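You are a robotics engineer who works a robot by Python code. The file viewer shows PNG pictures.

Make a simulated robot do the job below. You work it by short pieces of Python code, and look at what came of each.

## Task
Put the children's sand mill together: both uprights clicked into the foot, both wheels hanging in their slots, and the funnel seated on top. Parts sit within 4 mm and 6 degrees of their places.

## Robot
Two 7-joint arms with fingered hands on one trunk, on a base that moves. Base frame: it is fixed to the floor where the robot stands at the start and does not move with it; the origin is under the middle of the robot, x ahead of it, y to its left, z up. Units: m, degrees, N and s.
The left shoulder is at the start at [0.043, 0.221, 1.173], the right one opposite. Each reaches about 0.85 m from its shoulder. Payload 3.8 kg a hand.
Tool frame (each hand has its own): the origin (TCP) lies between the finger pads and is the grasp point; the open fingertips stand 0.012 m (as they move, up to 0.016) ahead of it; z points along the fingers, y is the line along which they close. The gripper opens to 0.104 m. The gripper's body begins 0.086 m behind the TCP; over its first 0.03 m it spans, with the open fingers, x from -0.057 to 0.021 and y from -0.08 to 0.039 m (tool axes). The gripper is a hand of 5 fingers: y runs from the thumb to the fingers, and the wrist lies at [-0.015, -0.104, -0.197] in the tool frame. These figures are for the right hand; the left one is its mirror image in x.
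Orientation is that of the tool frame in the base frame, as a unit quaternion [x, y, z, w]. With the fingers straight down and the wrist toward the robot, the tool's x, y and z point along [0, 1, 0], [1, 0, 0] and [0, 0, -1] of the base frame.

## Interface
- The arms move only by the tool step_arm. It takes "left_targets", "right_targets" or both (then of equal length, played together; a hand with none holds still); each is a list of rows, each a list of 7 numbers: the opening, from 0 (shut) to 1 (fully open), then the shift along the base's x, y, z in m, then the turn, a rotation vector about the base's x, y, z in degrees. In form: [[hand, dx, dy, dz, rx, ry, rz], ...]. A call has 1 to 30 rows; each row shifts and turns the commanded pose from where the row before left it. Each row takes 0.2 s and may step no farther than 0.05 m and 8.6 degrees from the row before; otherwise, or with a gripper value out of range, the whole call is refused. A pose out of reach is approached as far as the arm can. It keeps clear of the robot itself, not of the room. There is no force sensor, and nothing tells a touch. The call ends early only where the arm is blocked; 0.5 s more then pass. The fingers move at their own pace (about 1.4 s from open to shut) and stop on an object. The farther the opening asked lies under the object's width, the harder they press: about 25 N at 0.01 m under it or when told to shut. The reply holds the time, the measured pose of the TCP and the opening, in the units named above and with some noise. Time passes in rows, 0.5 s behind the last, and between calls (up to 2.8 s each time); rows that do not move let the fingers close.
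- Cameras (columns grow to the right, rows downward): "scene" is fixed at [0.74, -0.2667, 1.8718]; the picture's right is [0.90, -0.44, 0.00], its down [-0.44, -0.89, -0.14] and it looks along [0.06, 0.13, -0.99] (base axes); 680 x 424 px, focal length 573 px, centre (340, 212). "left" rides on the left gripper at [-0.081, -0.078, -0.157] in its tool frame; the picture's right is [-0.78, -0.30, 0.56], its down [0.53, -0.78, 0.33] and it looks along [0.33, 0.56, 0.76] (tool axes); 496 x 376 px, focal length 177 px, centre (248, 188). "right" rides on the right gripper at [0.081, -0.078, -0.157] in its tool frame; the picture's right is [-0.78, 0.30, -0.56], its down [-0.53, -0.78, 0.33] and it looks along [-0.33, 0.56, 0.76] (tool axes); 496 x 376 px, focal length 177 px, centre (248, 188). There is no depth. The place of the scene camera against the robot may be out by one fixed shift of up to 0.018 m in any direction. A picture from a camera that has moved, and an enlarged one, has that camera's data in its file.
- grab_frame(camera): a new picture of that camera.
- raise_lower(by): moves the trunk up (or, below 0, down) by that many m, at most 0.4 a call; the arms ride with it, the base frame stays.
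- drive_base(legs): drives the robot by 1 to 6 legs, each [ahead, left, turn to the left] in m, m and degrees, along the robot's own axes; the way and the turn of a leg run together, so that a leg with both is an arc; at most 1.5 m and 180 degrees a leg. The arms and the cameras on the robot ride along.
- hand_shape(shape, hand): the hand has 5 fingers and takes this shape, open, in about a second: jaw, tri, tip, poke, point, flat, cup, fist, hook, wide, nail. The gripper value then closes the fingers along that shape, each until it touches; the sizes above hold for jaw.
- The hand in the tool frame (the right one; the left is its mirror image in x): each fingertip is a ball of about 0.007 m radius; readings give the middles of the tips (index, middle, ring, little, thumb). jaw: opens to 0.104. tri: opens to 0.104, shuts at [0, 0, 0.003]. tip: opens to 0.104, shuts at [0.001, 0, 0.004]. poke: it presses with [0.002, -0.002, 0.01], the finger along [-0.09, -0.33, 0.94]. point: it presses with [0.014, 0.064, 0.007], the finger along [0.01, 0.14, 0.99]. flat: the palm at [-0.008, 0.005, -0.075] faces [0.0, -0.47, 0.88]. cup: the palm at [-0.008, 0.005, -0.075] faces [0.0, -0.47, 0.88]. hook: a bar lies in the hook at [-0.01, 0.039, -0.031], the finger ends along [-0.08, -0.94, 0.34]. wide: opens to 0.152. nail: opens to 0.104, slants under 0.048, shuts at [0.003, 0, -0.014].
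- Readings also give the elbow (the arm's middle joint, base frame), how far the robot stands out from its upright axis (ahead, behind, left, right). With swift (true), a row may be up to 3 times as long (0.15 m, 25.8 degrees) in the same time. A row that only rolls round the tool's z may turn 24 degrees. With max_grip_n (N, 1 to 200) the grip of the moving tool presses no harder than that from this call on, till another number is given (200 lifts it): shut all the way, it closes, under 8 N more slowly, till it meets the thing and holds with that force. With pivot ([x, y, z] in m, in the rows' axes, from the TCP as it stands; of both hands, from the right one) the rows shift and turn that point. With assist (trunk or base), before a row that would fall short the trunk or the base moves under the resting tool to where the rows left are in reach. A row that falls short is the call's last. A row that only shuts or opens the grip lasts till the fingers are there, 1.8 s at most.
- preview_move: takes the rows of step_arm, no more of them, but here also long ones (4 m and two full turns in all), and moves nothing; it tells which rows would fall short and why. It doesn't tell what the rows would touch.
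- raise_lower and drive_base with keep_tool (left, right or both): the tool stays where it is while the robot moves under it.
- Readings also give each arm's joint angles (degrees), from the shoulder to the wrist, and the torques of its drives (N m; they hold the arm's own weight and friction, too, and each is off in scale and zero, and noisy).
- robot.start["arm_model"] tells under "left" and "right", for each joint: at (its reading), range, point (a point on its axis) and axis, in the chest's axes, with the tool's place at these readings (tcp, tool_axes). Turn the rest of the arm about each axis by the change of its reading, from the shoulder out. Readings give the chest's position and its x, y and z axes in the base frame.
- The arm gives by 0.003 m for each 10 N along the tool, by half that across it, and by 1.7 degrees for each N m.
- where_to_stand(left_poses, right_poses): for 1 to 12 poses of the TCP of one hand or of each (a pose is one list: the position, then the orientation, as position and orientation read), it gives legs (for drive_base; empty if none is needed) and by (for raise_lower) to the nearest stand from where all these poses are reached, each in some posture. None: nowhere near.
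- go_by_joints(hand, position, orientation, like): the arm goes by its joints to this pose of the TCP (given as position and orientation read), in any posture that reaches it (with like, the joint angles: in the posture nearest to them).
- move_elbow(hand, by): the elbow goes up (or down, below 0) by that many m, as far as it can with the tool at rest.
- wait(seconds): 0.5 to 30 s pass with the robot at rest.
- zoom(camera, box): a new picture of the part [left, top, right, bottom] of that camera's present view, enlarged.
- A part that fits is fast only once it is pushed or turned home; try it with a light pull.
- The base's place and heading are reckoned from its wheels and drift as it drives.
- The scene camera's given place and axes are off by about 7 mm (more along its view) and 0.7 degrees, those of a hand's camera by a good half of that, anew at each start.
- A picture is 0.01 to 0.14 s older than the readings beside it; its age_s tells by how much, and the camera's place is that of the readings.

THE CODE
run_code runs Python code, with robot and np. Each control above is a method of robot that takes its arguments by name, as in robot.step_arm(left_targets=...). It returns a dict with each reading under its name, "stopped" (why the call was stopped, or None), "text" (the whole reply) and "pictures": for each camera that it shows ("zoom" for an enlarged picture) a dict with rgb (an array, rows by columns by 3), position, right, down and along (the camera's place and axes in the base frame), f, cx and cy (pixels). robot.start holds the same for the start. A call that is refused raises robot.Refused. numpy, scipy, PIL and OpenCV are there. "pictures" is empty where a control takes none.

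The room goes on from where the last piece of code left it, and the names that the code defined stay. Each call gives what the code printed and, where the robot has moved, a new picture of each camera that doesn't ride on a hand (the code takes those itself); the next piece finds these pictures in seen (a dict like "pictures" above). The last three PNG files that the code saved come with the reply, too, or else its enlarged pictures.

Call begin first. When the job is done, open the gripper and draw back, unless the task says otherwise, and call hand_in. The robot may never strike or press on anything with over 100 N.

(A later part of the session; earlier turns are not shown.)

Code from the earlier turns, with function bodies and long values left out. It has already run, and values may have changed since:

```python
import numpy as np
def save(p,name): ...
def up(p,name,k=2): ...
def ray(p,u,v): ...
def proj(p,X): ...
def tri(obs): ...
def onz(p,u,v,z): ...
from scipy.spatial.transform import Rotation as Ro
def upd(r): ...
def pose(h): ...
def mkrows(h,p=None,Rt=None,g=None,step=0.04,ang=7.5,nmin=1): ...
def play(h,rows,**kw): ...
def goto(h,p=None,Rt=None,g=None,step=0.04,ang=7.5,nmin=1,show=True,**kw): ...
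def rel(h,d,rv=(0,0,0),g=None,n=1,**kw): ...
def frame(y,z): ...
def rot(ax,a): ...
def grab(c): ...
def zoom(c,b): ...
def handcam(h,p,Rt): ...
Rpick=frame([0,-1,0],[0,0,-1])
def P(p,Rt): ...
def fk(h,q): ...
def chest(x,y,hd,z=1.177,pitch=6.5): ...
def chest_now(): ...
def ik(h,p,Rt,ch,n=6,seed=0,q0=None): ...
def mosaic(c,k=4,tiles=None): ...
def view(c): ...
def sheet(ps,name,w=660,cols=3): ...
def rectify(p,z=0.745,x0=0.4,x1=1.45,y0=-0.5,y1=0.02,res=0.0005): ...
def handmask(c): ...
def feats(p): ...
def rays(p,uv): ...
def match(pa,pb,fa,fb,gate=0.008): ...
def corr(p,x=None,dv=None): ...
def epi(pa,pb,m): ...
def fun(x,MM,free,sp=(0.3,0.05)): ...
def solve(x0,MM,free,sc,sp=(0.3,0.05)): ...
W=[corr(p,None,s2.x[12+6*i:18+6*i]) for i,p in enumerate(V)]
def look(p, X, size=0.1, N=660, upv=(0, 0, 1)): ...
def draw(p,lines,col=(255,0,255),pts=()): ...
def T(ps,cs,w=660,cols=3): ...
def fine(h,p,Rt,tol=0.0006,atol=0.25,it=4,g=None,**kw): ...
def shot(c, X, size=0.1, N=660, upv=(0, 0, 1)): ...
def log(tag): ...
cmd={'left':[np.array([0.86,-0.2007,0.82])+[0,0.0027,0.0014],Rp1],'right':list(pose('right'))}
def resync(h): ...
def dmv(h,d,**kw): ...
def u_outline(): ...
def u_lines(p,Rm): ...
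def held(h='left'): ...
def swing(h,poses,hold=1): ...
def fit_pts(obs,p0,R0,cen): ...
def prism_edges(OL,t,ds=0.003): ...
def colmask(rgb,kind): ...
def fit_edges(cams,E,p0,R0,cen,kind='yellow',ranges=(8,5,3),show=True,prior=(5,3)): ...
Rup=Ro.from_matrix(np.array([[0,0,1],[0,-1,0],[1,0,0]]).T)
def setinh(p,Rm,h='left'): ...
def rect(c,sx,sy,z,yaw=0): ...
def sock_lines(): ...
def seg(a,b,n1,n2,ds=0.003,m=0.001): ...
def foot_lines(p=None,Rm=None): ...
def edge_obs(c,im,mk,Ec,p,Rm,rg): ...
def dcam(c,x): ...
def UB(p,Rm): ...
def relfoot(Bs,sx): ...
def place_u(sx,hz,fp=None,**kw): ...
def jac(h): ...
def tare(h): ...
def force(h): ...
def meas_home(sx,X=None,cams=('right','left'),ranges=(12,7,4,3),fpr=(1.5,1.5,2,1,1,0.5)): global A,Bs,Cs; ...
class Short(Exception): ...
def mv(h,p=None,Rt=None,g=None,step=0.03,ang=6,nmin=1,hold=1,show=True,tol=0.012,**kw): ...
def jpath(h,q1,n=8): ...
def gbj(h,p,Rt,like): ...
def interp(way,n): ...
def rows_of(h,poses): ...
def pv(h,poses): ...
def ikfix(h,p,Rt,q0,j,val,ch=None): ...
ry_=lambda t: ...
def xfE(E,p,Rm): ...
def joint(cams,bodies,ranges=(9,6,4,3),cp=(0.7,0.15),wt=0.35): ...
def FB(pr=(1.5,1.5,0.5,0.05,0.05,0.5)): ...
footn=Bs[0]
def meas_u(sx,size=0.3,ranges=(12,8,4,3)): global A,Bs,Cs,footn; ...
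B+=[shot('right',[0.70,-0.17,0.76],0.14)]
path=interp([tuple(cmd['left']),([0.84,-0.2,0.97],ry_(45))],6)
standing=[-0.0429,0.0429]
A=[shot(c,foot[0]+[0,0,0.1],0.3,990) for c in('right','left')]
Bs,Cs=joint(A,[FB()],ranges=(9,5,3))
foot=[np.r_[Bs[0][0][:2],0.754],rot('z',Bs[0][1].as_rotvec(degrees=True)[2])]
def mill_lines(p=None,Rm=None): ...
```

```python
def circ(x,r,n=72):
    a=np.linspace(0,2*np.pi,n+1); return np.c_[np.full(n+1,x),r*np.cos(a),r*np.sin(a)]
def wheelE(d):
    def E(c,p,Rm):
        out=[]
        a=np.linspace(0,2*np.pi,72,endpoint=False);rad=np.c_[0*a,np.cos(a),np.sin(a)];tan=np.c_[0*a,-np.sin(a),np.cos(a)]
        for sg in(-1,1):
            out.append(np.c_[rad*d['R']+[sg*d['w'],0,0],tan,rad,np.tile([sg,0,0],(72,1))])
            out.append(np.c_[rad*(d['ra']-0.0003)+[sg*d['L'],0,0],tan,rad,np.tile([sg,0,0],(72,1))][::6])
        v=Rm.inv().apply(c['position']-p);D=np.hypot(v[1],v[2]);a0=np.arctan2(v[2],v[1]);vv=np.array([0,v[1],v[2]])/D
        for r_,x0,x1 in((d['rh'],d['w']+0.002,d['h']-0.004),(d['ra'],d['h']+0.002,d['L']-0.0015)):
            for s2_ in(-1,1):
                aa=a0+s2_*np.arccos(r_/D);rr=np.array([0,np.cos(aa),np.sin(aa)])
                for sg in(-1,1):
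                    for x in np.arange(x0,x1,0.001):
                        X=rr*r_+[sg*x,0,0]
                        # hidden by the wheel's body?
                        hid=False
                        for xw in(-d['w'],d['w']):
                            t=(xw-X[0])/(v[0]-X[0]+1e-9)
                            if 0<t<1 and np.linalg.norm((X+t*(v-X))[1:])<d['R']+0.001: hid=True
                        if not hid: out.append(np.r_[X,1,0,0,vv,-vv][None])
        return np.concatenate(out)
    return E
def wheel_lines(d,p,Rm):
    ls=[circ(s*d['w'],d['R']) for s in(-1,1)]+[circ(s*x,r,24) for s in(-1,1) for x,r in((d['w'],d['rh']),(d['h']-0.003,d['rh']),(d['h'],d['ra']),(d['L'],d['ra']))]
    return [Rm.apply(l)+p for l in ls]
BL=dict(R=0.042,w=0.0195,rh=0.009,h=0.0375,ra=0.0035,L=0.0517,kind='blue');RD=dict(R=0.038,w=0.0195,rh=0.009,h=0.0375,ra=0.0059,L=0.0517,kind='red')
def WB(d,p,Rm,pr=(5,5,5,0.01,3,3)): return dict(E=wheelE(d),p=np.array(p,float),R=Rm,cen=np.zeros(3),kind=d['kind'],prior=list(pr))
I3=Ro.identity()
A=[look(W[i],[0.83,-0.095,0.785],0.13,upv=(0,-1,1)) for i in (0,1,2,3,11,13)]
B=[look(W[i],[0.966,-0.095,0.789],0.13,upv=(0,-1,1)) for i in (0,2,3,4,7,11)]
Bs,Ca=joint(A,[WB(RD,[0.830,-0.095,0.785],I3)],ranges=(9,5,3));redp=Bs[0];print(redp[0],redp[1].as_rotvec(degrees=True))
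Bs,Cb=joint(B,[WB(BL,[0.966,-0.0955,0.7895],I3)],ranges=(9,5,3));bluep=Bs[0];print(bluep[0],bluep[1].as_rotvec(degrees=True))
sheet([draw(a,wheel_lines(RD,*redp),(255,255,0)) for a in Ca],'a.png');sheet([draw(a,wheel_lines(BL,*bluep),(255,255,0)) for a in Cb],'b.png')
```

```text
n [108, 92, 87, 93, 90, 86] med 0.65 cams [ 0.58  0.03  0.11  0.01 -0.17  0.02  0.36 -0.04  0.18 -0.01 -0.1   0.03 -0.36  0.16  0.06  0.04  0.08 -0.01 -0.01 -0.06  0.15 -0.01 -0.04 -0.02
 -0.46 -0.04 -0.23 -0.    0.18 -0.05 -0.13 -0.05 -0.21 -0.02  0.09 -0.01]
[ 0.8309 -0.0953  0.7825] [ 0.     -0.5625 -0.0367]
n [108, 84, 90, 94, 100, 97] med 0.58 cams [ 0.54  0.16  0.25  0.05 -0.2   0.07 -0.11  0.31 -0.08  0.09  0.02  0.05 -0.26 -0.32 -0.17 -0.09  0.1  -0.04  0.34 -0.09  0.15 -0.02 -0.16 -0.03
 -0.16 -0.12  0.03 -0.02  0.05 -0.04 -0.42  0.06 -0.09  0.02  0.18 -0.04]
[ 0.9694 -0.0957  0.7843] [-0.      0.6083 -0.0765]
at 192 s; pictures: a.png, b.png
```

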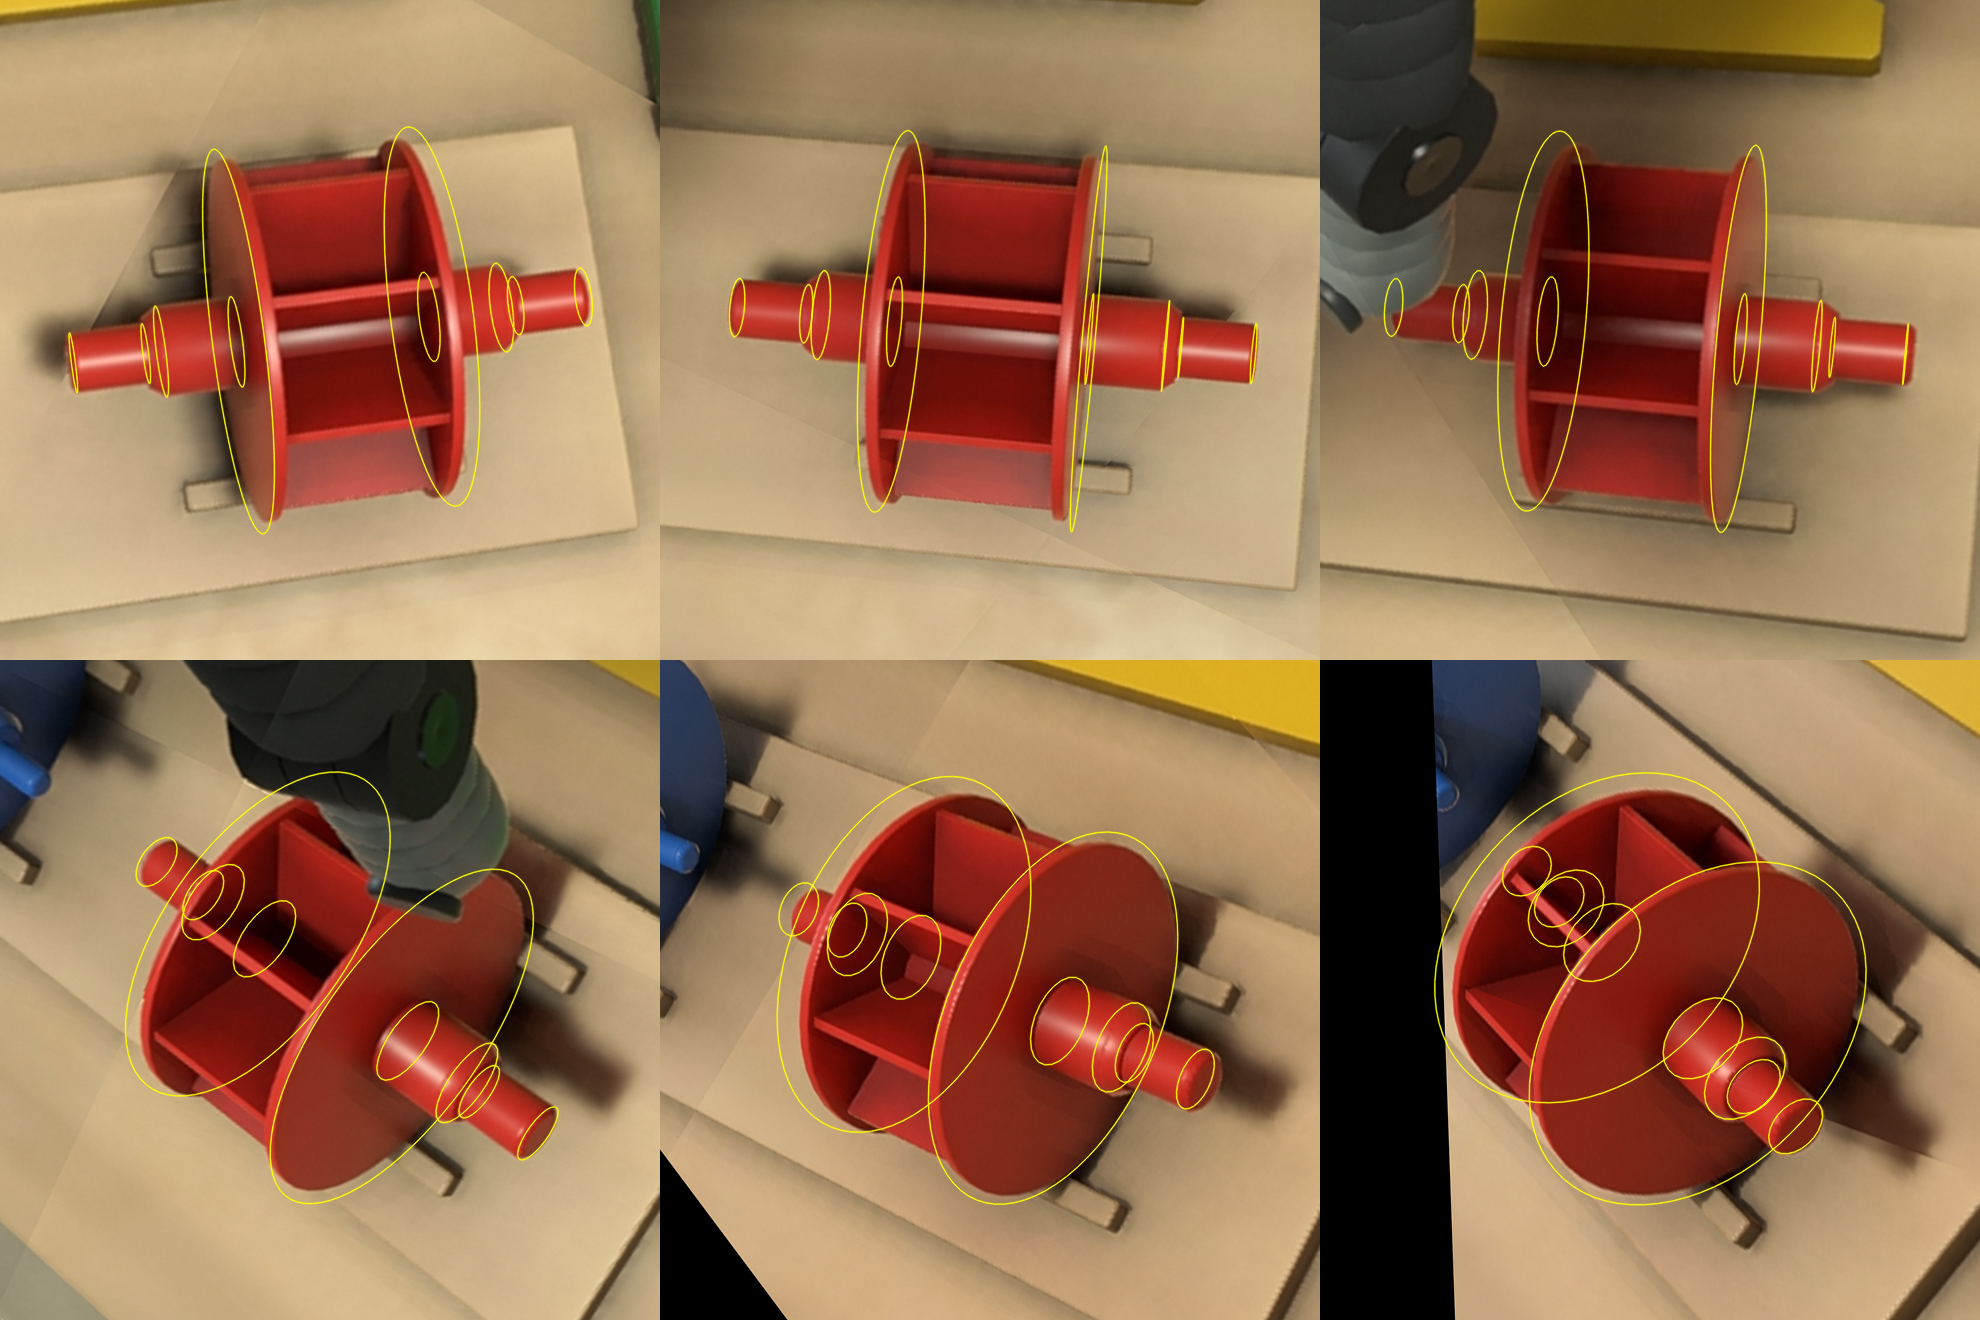

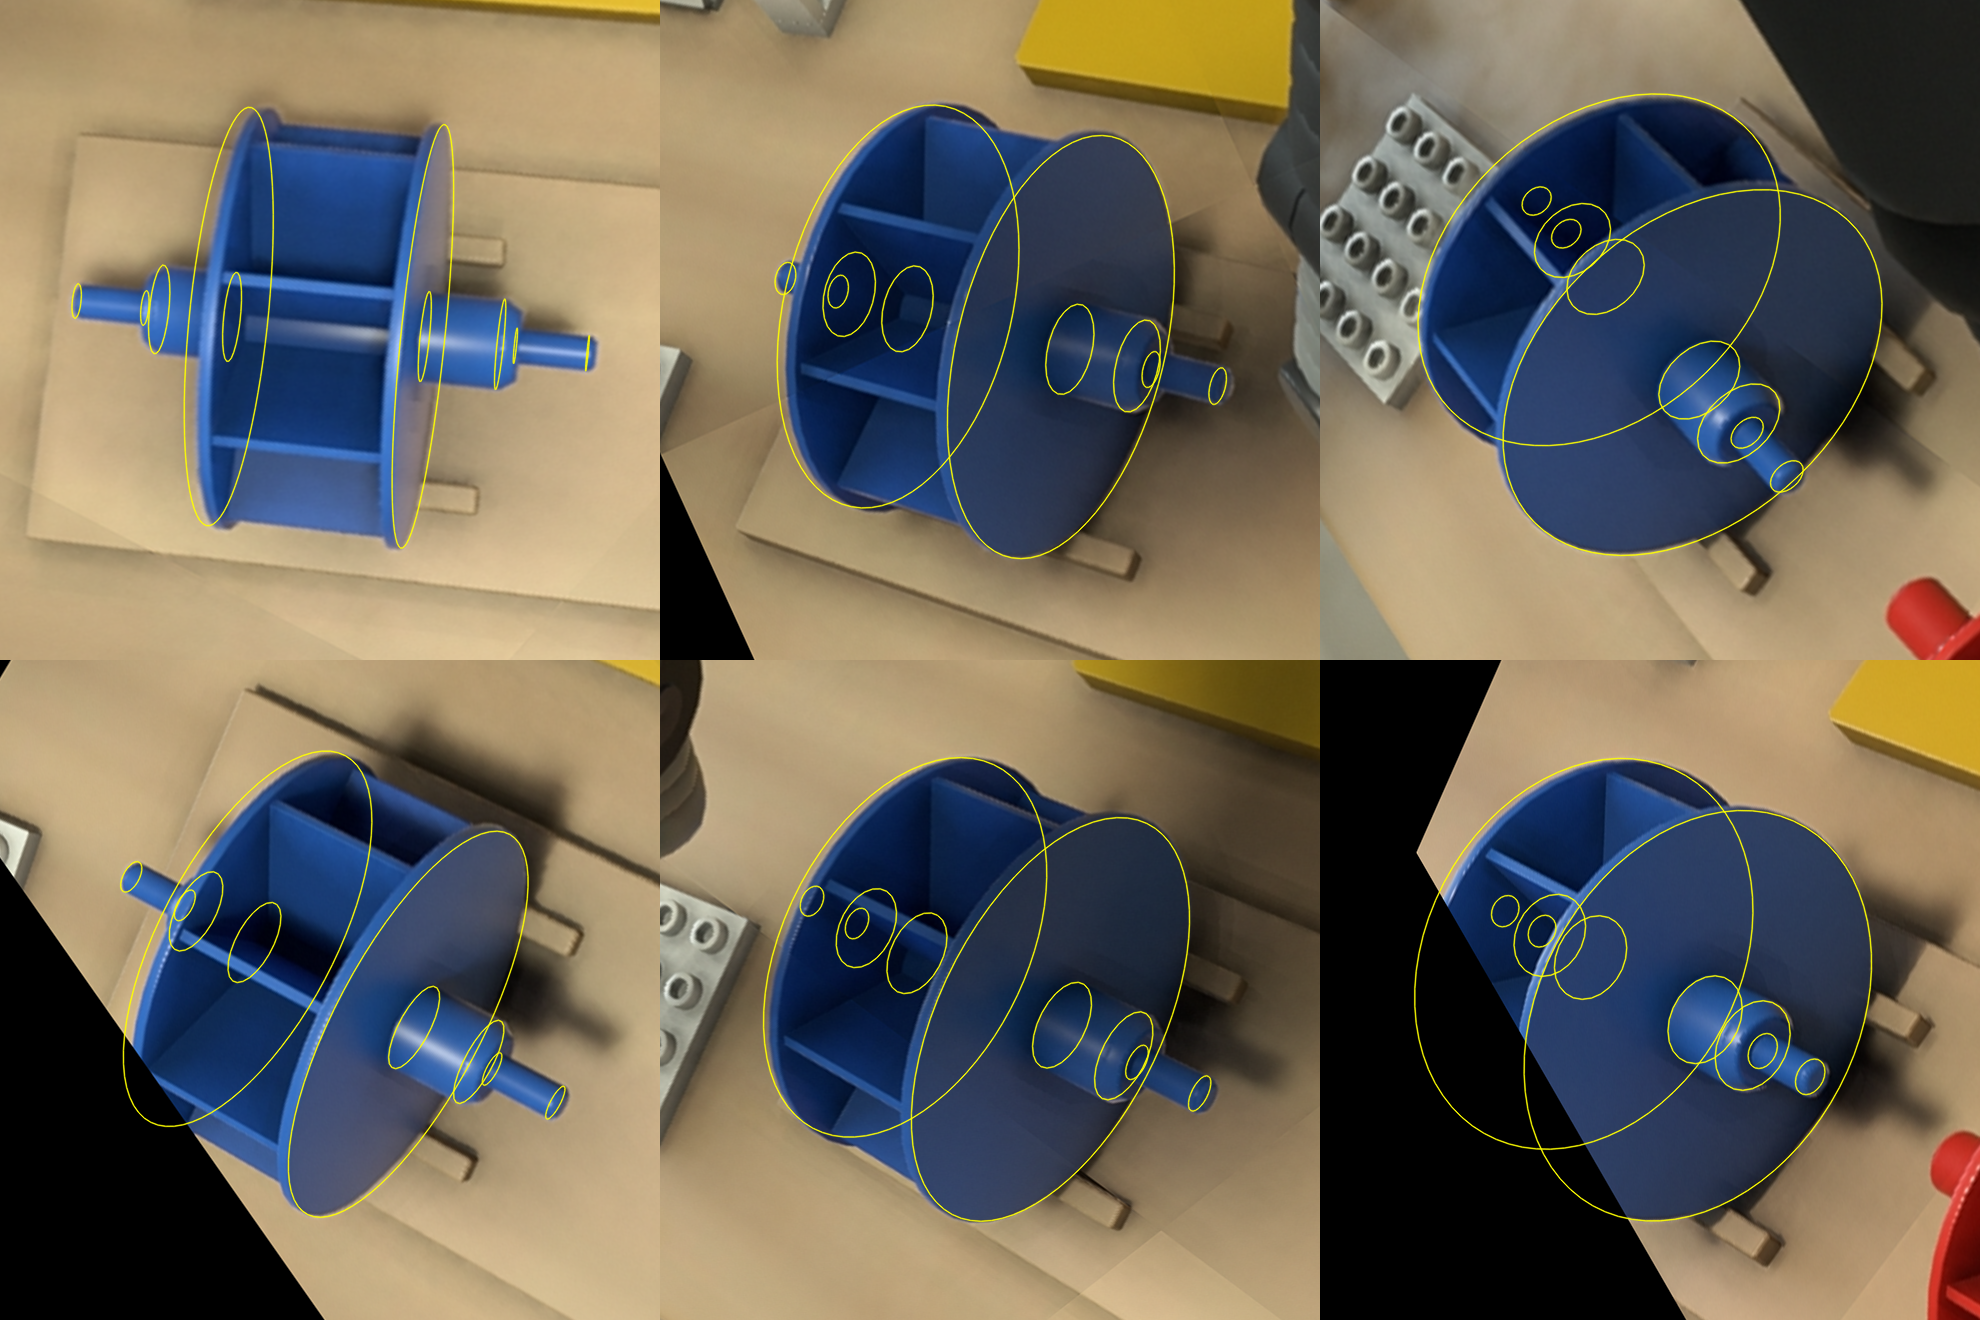

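```python
BL.update(w=0.018,R=0.0418,L=0.052);RD.update(w=0.018,R=0.0357,L=0.052)
Bs,Ca=joint(A,[WB(RD,[0.830,-0.095,0.783],I3)],ranges=(9,5,3));redp=Bs[0];print(redp[0],redp[1].as_rotvec(degrees=True))
Bs,Cb=joint(B,[WB(BL,[0.966,-0.0955,0.789],I3)],ranges=(9,5,3));bluep=Bs[0];print(bluep[0],bluep[1].as_rotvec(degrees=True))
sheet([draw(a,wheel_lines(RD,*redp),(255,255,0)) for a in Ca[1:6:2]]+[draw(a,wheel_lines(BL,*bluep),(255,255,0)) for a in Cb[0:6:2]],'a.png')
def Rside(ph): return frame([1,0,0],[0,-np.cos(np.radians(ph)),-np.sin(np.radians(ph))])
for nm,p in dict(pick=[0.966,-0.064,0.80],over=[0.966,-0.064,0.95],top=[0.649,-0.175,1.01],down=[0.649,-0.175,0.835]).items():
    print(nm)
    for o in ik('left',p,Rside(45),chest_now(),n=5,q0=[60,50,-60,120,50,-90,100])[:5:2]: print(' ',round(o[0],2),round(o[1]),np.round(o[2]),np.round(o[3],2))
```

```text
n [147, 123, 126, 138, 159, 155] med 0.52 cams [ 0.2   0.01  0.03  0.   -0.06 -0.   -0.09 -0.04  0.17 -0.01 -0.01  0.01 -0.08  0.14  0.06  0.03  0.04  0.06 -0.01 -0.05  0.12 -0.01  0.   -0.01
 -0.04 -0.01 -0.2   0.    0.04 -0.06  0.02 -0.05 -0.16 -0.02  0.04 -0.02]
[ 0.8302 -0.0953  0.7822] [-0.      0.0607 -0.1245]
n [130, 111, 117, 115, 121, 120] med 0.46 cams [ 0.19  0.11  0.19  0.03 -0.09  0.04 -0.04  0.1  -0.12  0.04  0.02  0.02 -0.26 -0.18  0.18 -0.03  0.04 -0.01  0.22  0.1   0.22  0.04 -0.08 -0.
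  0.14 -0.13 -0.39 -0.02  0.01 -0.04 -0.27 -0.01 -0.05 -0.    0.09 -0.03]
[ 0.9669 -0.0955  0.7871] [-0.     -0.0516 -0.0528]
pick
  0.0 10 [-14.  52. -31. 134. -28. -95. 159.] [1.11 0.29 0.98]
  0.0 10 [-31.   9.  -7. 134. -47. -70. 126.] [0.94 0.41 0.92]
  0.0 10 [-31.  11.  -8. 134. 133.  71. -53.] [0.95 0.4  0.92]
over
  4.25 0 [ -9.   4. -14. 144. -54. -98. 103.] [0.9  0.31 0.88]
  4.7 0 [  62.   73.  -80.  144.   19. -115.  172.] [1.16 0.15 1.11]
  4.7 0 [  62.   73.  -80.  144.   19. -115.  172.] [1.16 0.15 1.11]
top
  0.76 0 [  27.  -23.  -44.  101.  -67. -115.  115.] [0.75 0.15 0.94]
  0.76 0 [ 27. -23. -44. 101. 113. 115. -65.] [0.75 0.15 0.94]
  6.72 0 [ 100.   11.  -94.  100.   53. -115.  172.] [ 0.91 -0.04  1.19]
down
  0.0 8 [  18.  -15.  -46.   87.  -59. -104.  140.] [0.79 0.18 0.91]
  0.0 8 [  18.  -15.  -46.   87.  -60. -104.  140.] [0.79 0.18 0.91]
  0.0 7 [ 17. -16. -45.  87. 119. 103. -41.] [0.79 0.19 0.91]
at 192 s; pictures: a.png
```

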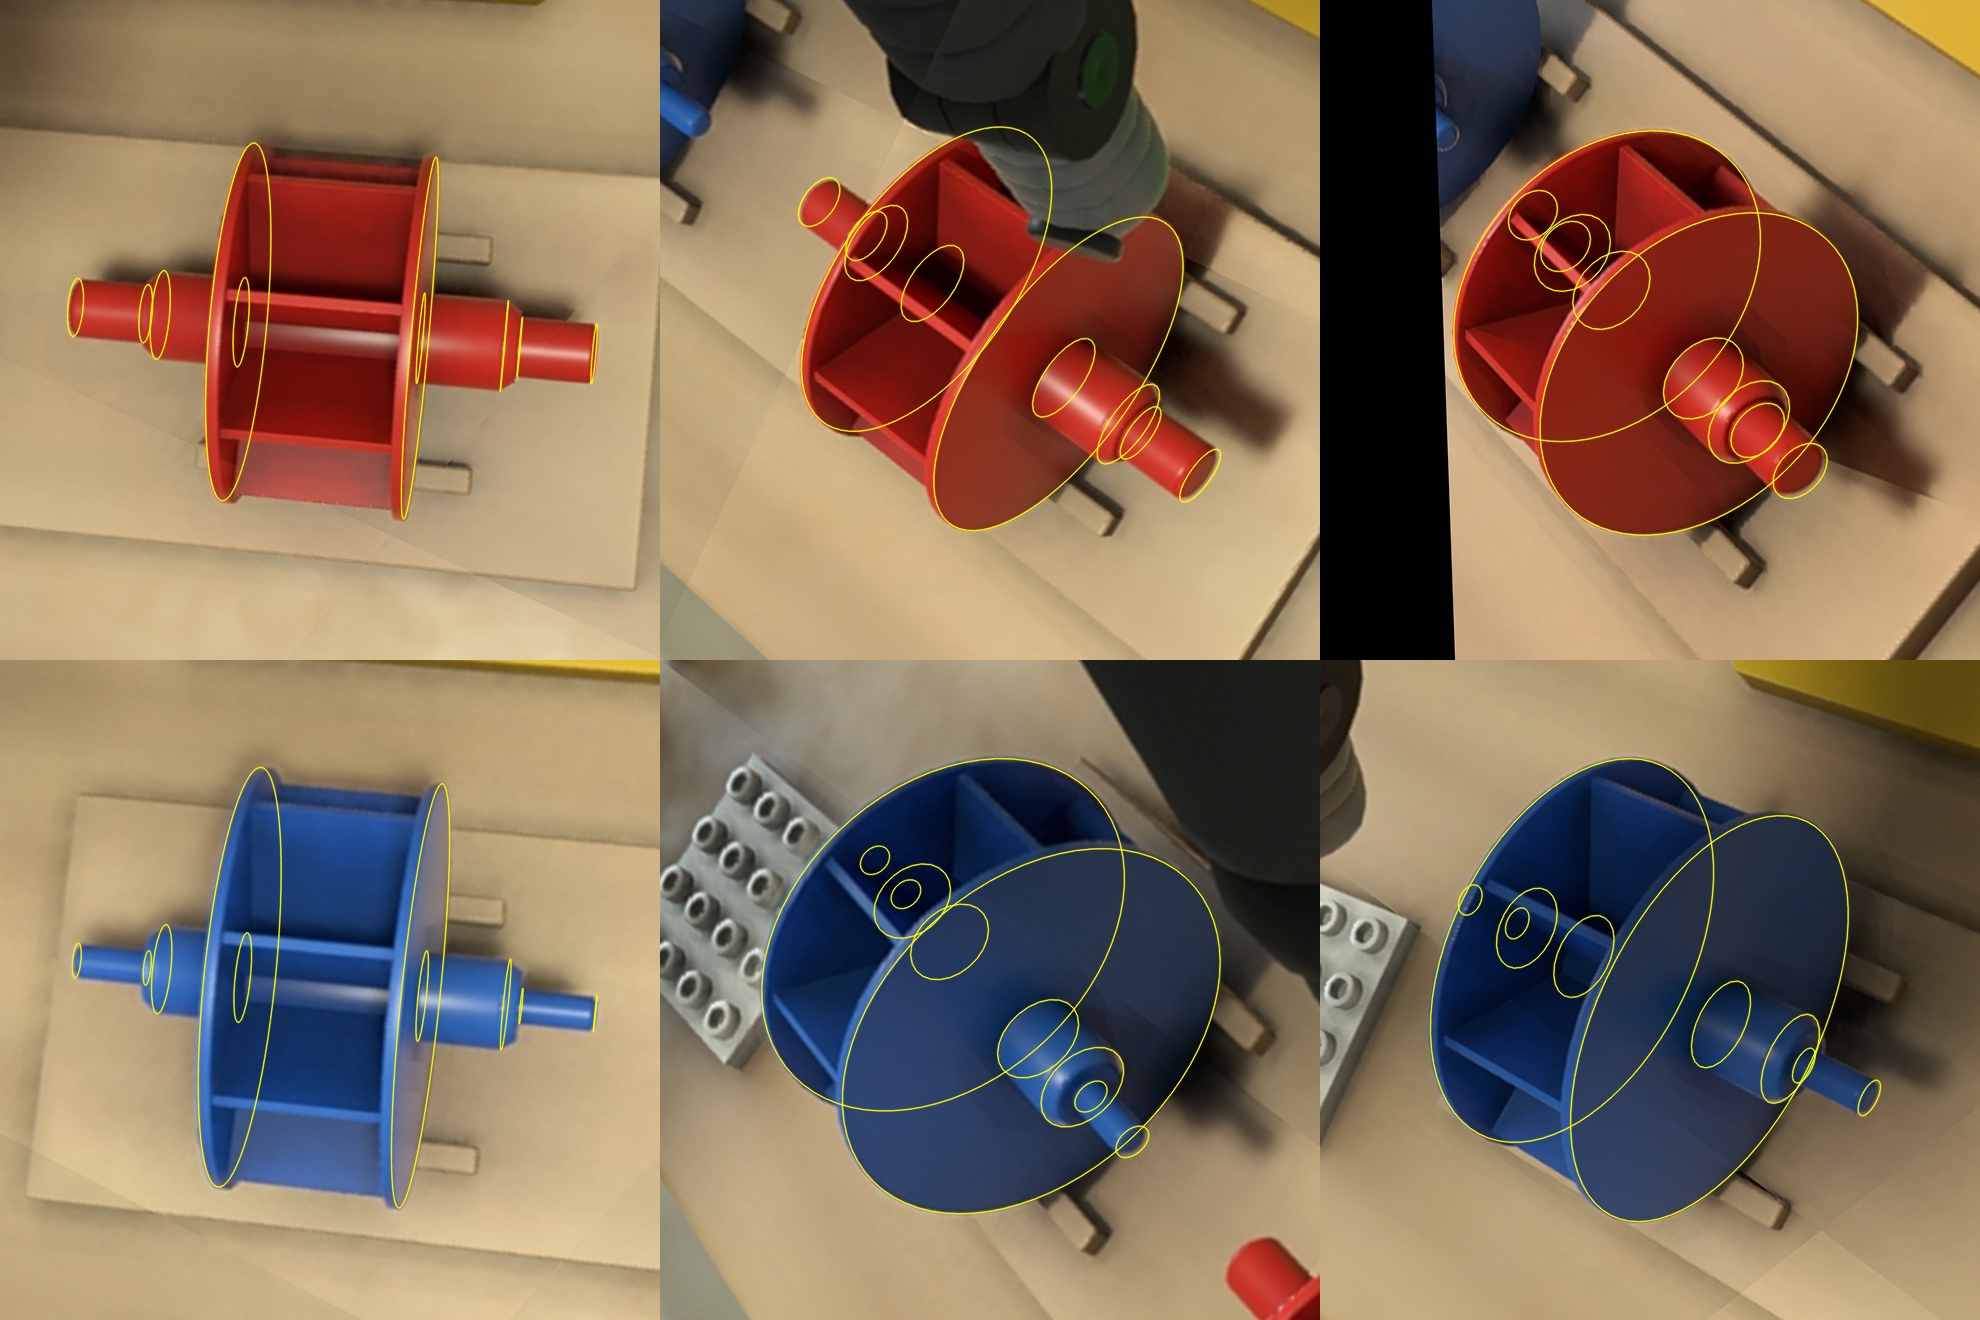

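```python
tk=dict(pickB=([0.966,-0.064,0.80],45),overB=([0.95,-0.064,0.92],45),pickR=([0.83,-0.068,0.79],45),mid=([0.8,-0.12,1.03],45),top=([0.649,-0.175,1.03],45),down=([0.649,-0.175,0.835],45))
for ch_ in [(0.30,0.33,-92,1.177),(0.40,0.36,-92,1.177),(0.35,0.36,-92,1.25),(0.35,0.36,-75,1.177)]:
    print(ch_)
    for nm,(p,ph) in tk.items():
        o=ik('left',p,Rside(ph),chest(*ch_),n=1,q0=[20,20,-30,100,-30,-70,110])[0]
        print(' ',nm,round(o[0],2),round(o[1]),np.round(o[2]),np.round(o[3],2))
```

```text
(0.3, 0.33, -92, 1.177)
  pickB 0.0 45 [-21.  31.  40.  95.  15. -39.  90.] [0.69 0.37 0.95]
  overB 0.0 33 [ -9.  25.  52. 111.  19. -63.  72.] [0.66 0.33 0.92]
  pickR 0.0 29 [-26.  21.  28. 115.  -7. -49. 108.] [0.64 0.4  0.93]
  mid 0.0 12 [ -7.  43.  34. 132.  13. -91. 102.] [0.73 0.3  0.97]
  top 0.0 12 [ 22.   2.   6. 132. -34. -98.  80.] [0.53 0.18 0.9 ]
  down 0.0 26 [ -2.  10.   1. 118. -32. -73. 111.] [0.57 0.29 0.88]
(0.4, 0.36, -92, 1.177)
  pickB 0.0 36 [-14.  17.  34. 108.  -1. -48.  91.] [0.72 0.38 0.91]
  overB 0.0 20 [ -9.  19.  40. 124.   5. -70.  84.] [0.73 0.36 0.91]
  pickR 0.0 23 [-22.  23.  11. 121. -22. -62. 122.] [0.74 0.41 0.92]
  mid 0.0 9 [ 19.   5.  16. 135. -25. -97.  76.] [0.65 0.22 0.9 ]
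  top 0.0 13 [  27.   -4.  -10.  124.  -47. -102.   90.] [0.59 0.19 0.91]
  down 0.0 28 [  7.   5. -14. 110. -43. -82. 118.] [0.64 0.28 0.88]
(0.35, 0.36, -92, 1.25)
  pickB 0.01 49 [-14.  26.  28.  88.  -2. -34. 102.] [0.71 0.37 1.  ]
  overB 0.0 35 [-15.  25.  38. 109.   7. -53.  90.] [0.71 0.38 1.  ]
  pickR 0.0 33 [-22.  34.   5. 104. -23. -51. 139.] [0.74 0.39 1.02]
  mid 0.0 15 [  4.  15.  22. 129. -13. -84.  88.] [0.65 0.29 0.97]
  top 0.0 21 [ 16.   4.  -4. 123. -37. -92.  97.] [0.58 0.24 0.96]
  down 0.0 31 [  3.   8.  -8. 101. -41. -69. 124.] [0.61 0.3  0.95]
(0.35, 0.36, -75, 1.177)
  pickB 0.0 48 [  8.  25.  12.  91.   0. -47.  88.] [0.71 0.38 0.91]
  overB 0.0 37 [ 10.  34.  12. 107.   7. -66.  90.] [0.75 0.38 0.94]
  pickR 0.0 37 [  0.  26.  -5. 107. -17. -58. 113.] [0.69 0.41 0.91]
  mid 0.0 22 [ 30.  14.  -2. 118. -14. -93.  86.] [0.68 0.26 0.92]
  top 0.0 15 [  37.   -0.  -22.  110.  -32. -100.   97.] [0.61 0.21 0.94]
  down 0.0 29 [ 21.   6. -27.  97. -35. -77. 118.] [0.62 0.29 0.9 ]
at 192 s; pictures: none, as the robot has not moved
```

```python
path=interp([tuple(cmd['left']),([0.92,-0.12,1.02],Rpick)],8)
pv('left',path);swing('left',path)
r=upd(robot.raise_lower(by=0.07));print(r['left_position'],r['right_position'],r['chest position'],r['chest axes'])
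r=upd(robot.drive_base(legs=[[-0.045,-0.02,0],[0,-0.30,0],[0,0,6]]));print(r['text'])
resync('left');resync('right')
up(grab('left'),'l1.png');up(grab('right'),'r1.png')
```

```text
every row is in reach
left [ 0.9213 -0.1195  1.0184] err [ 1.3  0.5 -1.6] [-0.5  0.   0.1] w 0.0792 q [ 73  87 -57 138  66 -75  56] elbow [1.1805, 0.2017, 1.1718]
[0.9194, -0.1198, 1.0893] [0.4597, -0.0876, 0.9692] [0.6723, 0.3215, 1.2486] [[-0.035, -0.9981, -0.0512], [0.9994, -0.035, -0.0001], [-0.0017, -0.0512, 0.9987]]
time_s: 198.9
left_position: [0.6394, -0.0332, 1.0885]
left_orientation: [0.998, 0.056, 0.0, 0.0]
left_gripper_width: 0.0792
left_shape: jaw
left_fingertips: [[-0.006, 0.0462, 0.0044], [0.0108, 0.0467, 0.0043], [0.0285, 0.0463, 0.0002], [0.0422, 0.0481, -0.0139], [0.0001, -0.047, 0.003]]
left_joint angles: [49.9, 80.9, -37.3, 134.7, 63.2, -78.8, 53.2]
left_joint torques: [9.97, 6.57, 8.07, 0.68, -0.66, 0.39, 0.04]
left_elbow: [0.8585, 0.3111, 1.2196]
right_position: [0.1791, -0.0521, 0.9687]
right_orientation: [0.922, 0.051, 0.383, -0.021]
right_gripper_width: 0.1034
right_shape: jaw
right_fingertips: [[0.0061, 0.058, 0.0029], [-0.0108, 0.0594, 0.0038], [-0.0279, 0.0591, -0.0002], [-0.0428, 0.0567, -0.0186], [-0.0008, -0.0595, 0.0014]]
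right_joint angles: [-19.0, 60.8, 6.3, 124.8, 81.6, -39.7, 29.7]
right_joint torques: [4.47, 7.24, 6.25, 3.75, 0.22, 1.0, -0.07]
right_elbow: [-0.1299, 0.3256, 1.1057]
trunk travel left (down, up): [-0.319, 0.137]
robot x, y, heading: [0.3449, 0.365, -85.8]
stands out: [0.49, 0.386, 0.578, 0.556]
chest position: [0.3446, 0.3782, 1.2472]
chest axes: [[0.074, -0.9959, -0.0515], [0.9972, 0.0741, 0.0003], [0.0035, -0.0514, 0.9987]]
at 199 s; pictures: scene, l1.png, r1.png
```

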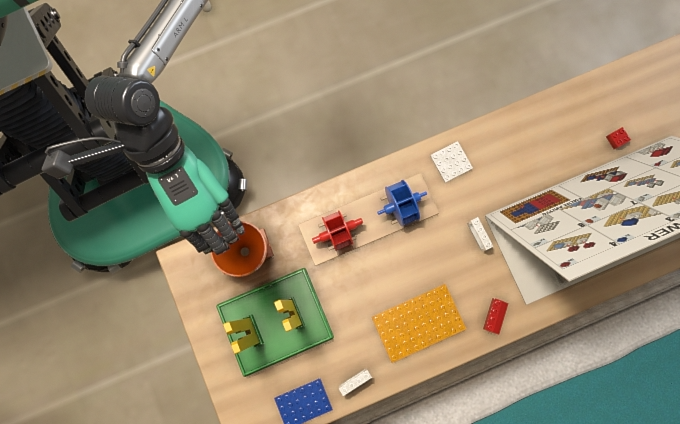

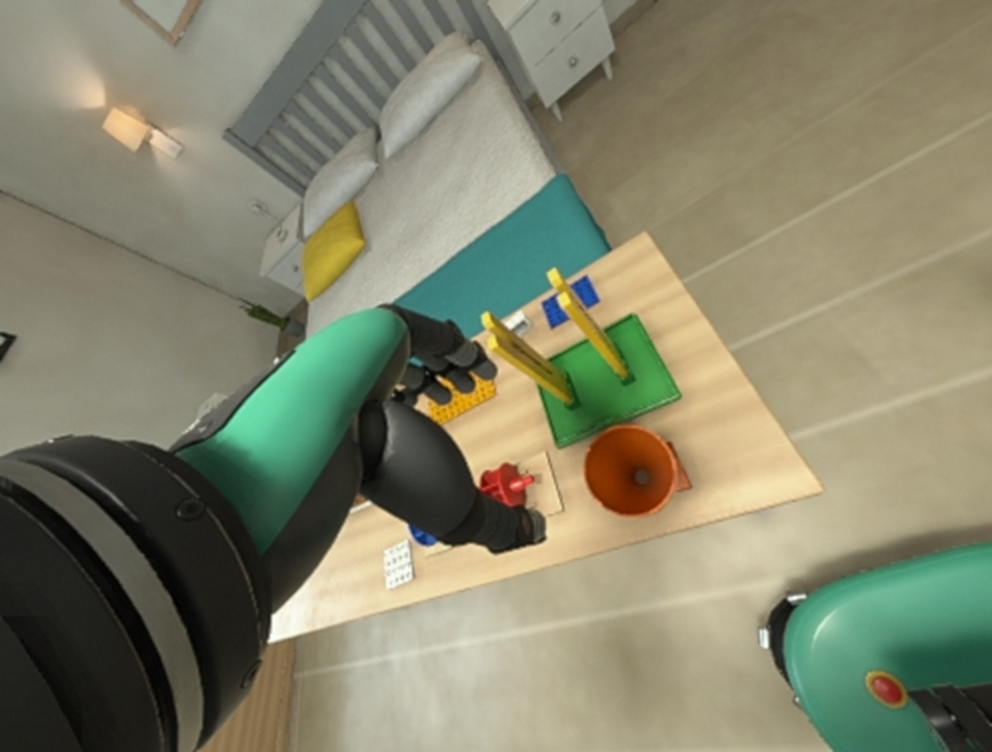

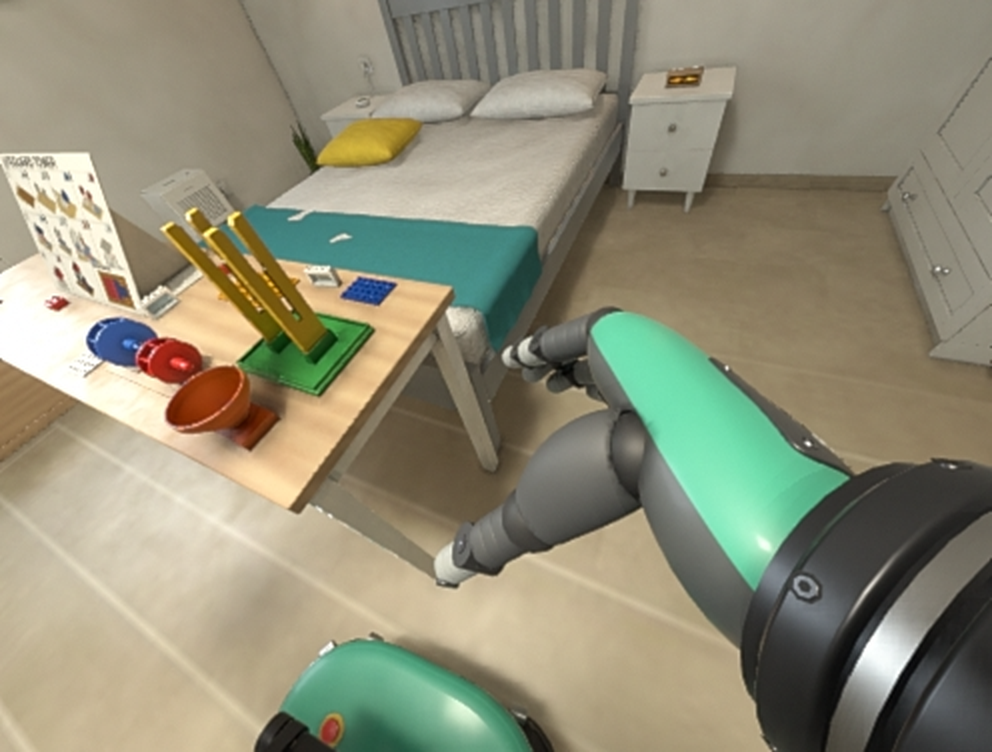

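```python
Rv=rot('y',-60)*Rpick;pvw=[0.43,-0.24,0.92]
pv('right',[(pvw,Rv)])
mv('right',pvw,Rv,hold=2)
A=[shot('right',foot[0]+[0,0,0.1],0.36,990),shot('left',foot[0]+[0,0,0.1],0.36,990)]
sheet([draw(a,mill_lines(),(255,255,255)) for a in A],'a.png',990,2)
```

```text
every row is in reach
right [ 0.4293 -0.2414  0.9213] err [-0.7 -1.4  1.3] [ 0.1 -0.2 -0.1] w 0.1034 q [ 33  13 -33  74  57 -32  37]
at 202 s; pictures: scene, a.png
```

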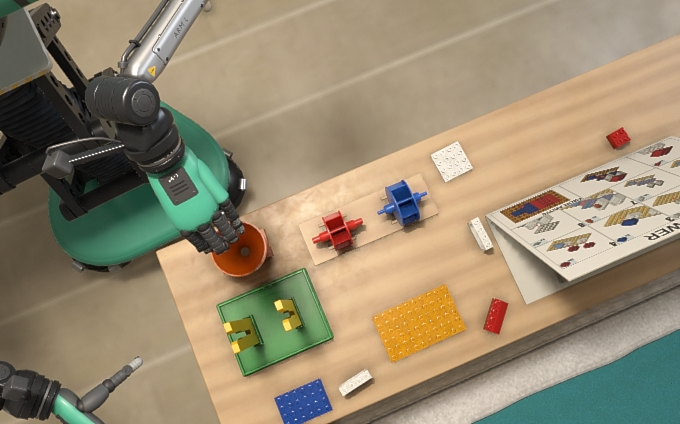

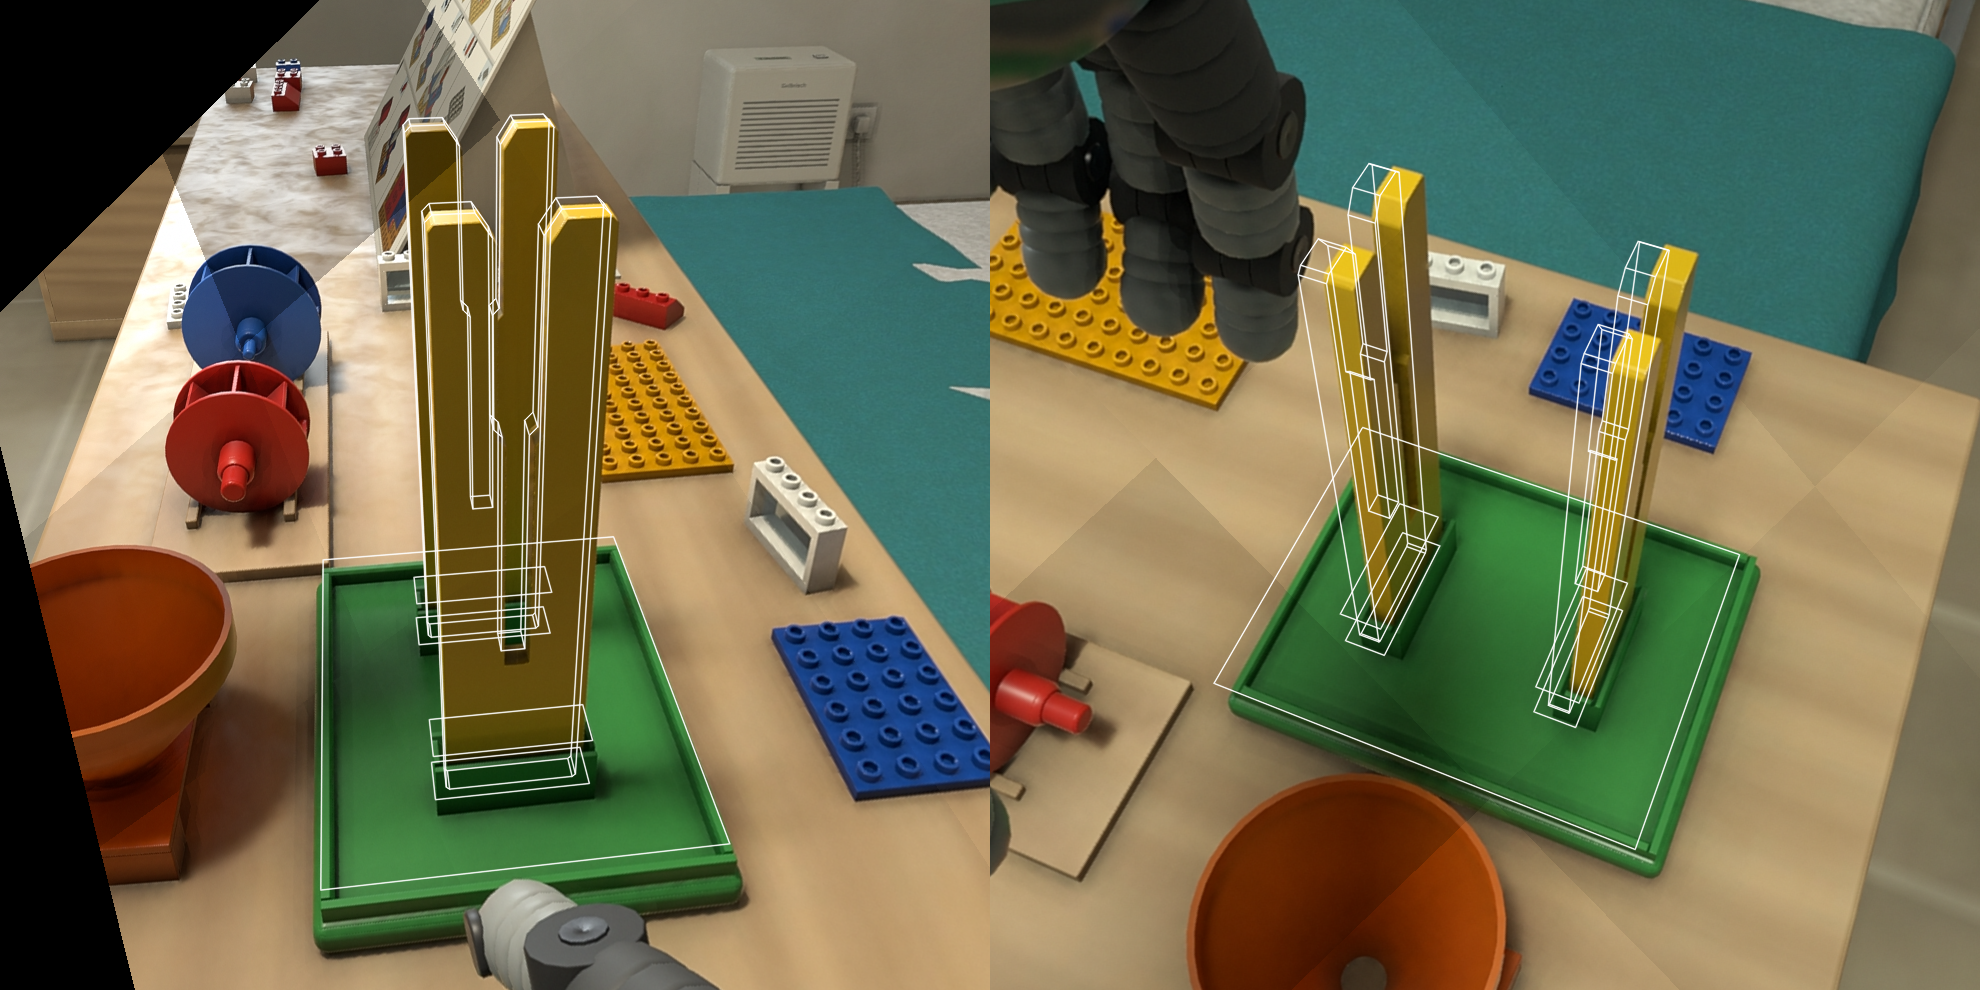

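```python
old=[foot[0].copy(),foot[1]]
foot[0]=foot[0]+[-0.009,-0.001,0]
Bs,Cs=joint(A,[FB((5,5,0.7,0.1,0.1,1))],ranges=(9,5,3));print(Bs[0][0],Bs[0][1].as_rotvec(degrees=True))
foot=[Bs[0][0],rot('z',Bs[0][1].as_rotvec(degrees=True)[2])]
dR=foot[1]*old[1].inv()
def carry(p): return foot[0]+dR.apply(np.array(p)-old[0])
bluep=(carry(bluep[0]),dR);redp=(carry(redp[0]),dR);fun0=carry([0.6455,-0.0566,0.74])
print(bluep[0],redp[0],fun0)
sheet([draw(a,mill_lines(*Bs[0])+wheel_lines(RD,*redp)+wheel_lines(BL,*bluep),(255,255,255)) for a in Cs],'a.png',990,2)
pre=bluep[0]+[0,0.031,0.010]+[0,0.06,0.10]
o=ik('left',pre,Rside(45),chest_now(),n=1,q0=[0,25,20,100,0,-50,95])[0];print(o);ql=o[2];jpath('left',ql)
```

```text
n [191, 209, 267, 289, 93, 326] med 0.36 cams [-0.44 -0.04 -0.08 -0.02  0.01  0.02  0.42  0.02 -0.16  0.04  0.07  0.04]
[ 0.6413 -0.2061  0.7542] [ 0.005  -0.0419  0.1025]
[ 0.9586 -0.0948  0.7874] [ 0.8219 -0.0949  0.7825] [ 0.6371 -0.0567  0.7402]
(np.float64(7.078598587730725e-05), np.float64(36.851661322385226), array([-12.7906,  17.4247,  37.2801, 107.1483,   8.525 , -49.6183,  77.1078]), array([0.6683, 0.4137, 0.9766]))
[ 0.639 -0.033  1.089] wrist [0.643 0.072 1.286] elbow [0.857 0.313 1.22 ]
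[ 0.62  -0.079  1.108] wrist [0.643 0.055 1.286] elbow [0.848 0.293 1.186]
[ 0.616 -0.117  1.126] wrist [0.653 0.041 1.28 ] elbow [0.835 0.282 1.148]
[ 0.634 -0.148  1.135] wrist [0.674 0.029 1.265] elbow [0.816 0.281 1.108]
[ 0.676 -0.169  1.129] wrist [0.705 0.024 1.24 ] elbow [0.794 0.291 1.07 ]
[ 0.738 -0.172  1.102] wrist [0.743 0.028 1.202] elbow [0.768 0.311 1.035]
[ 0.813 -0.151  1.05 ] wrist [0.784 0.047 1.151] elbow [0.738 0.339 1.007]
[ 0.89  -0.097  0.979] wrist [0.823 0.085 1.09 ] elbow [0.704 0.374 0.987]
[ 0.959 -0.004  0.897] wrist [0.854 0.146 1.026] elbow [0.668 0.414 0.977]
at 202 s; pictures: a.png
```

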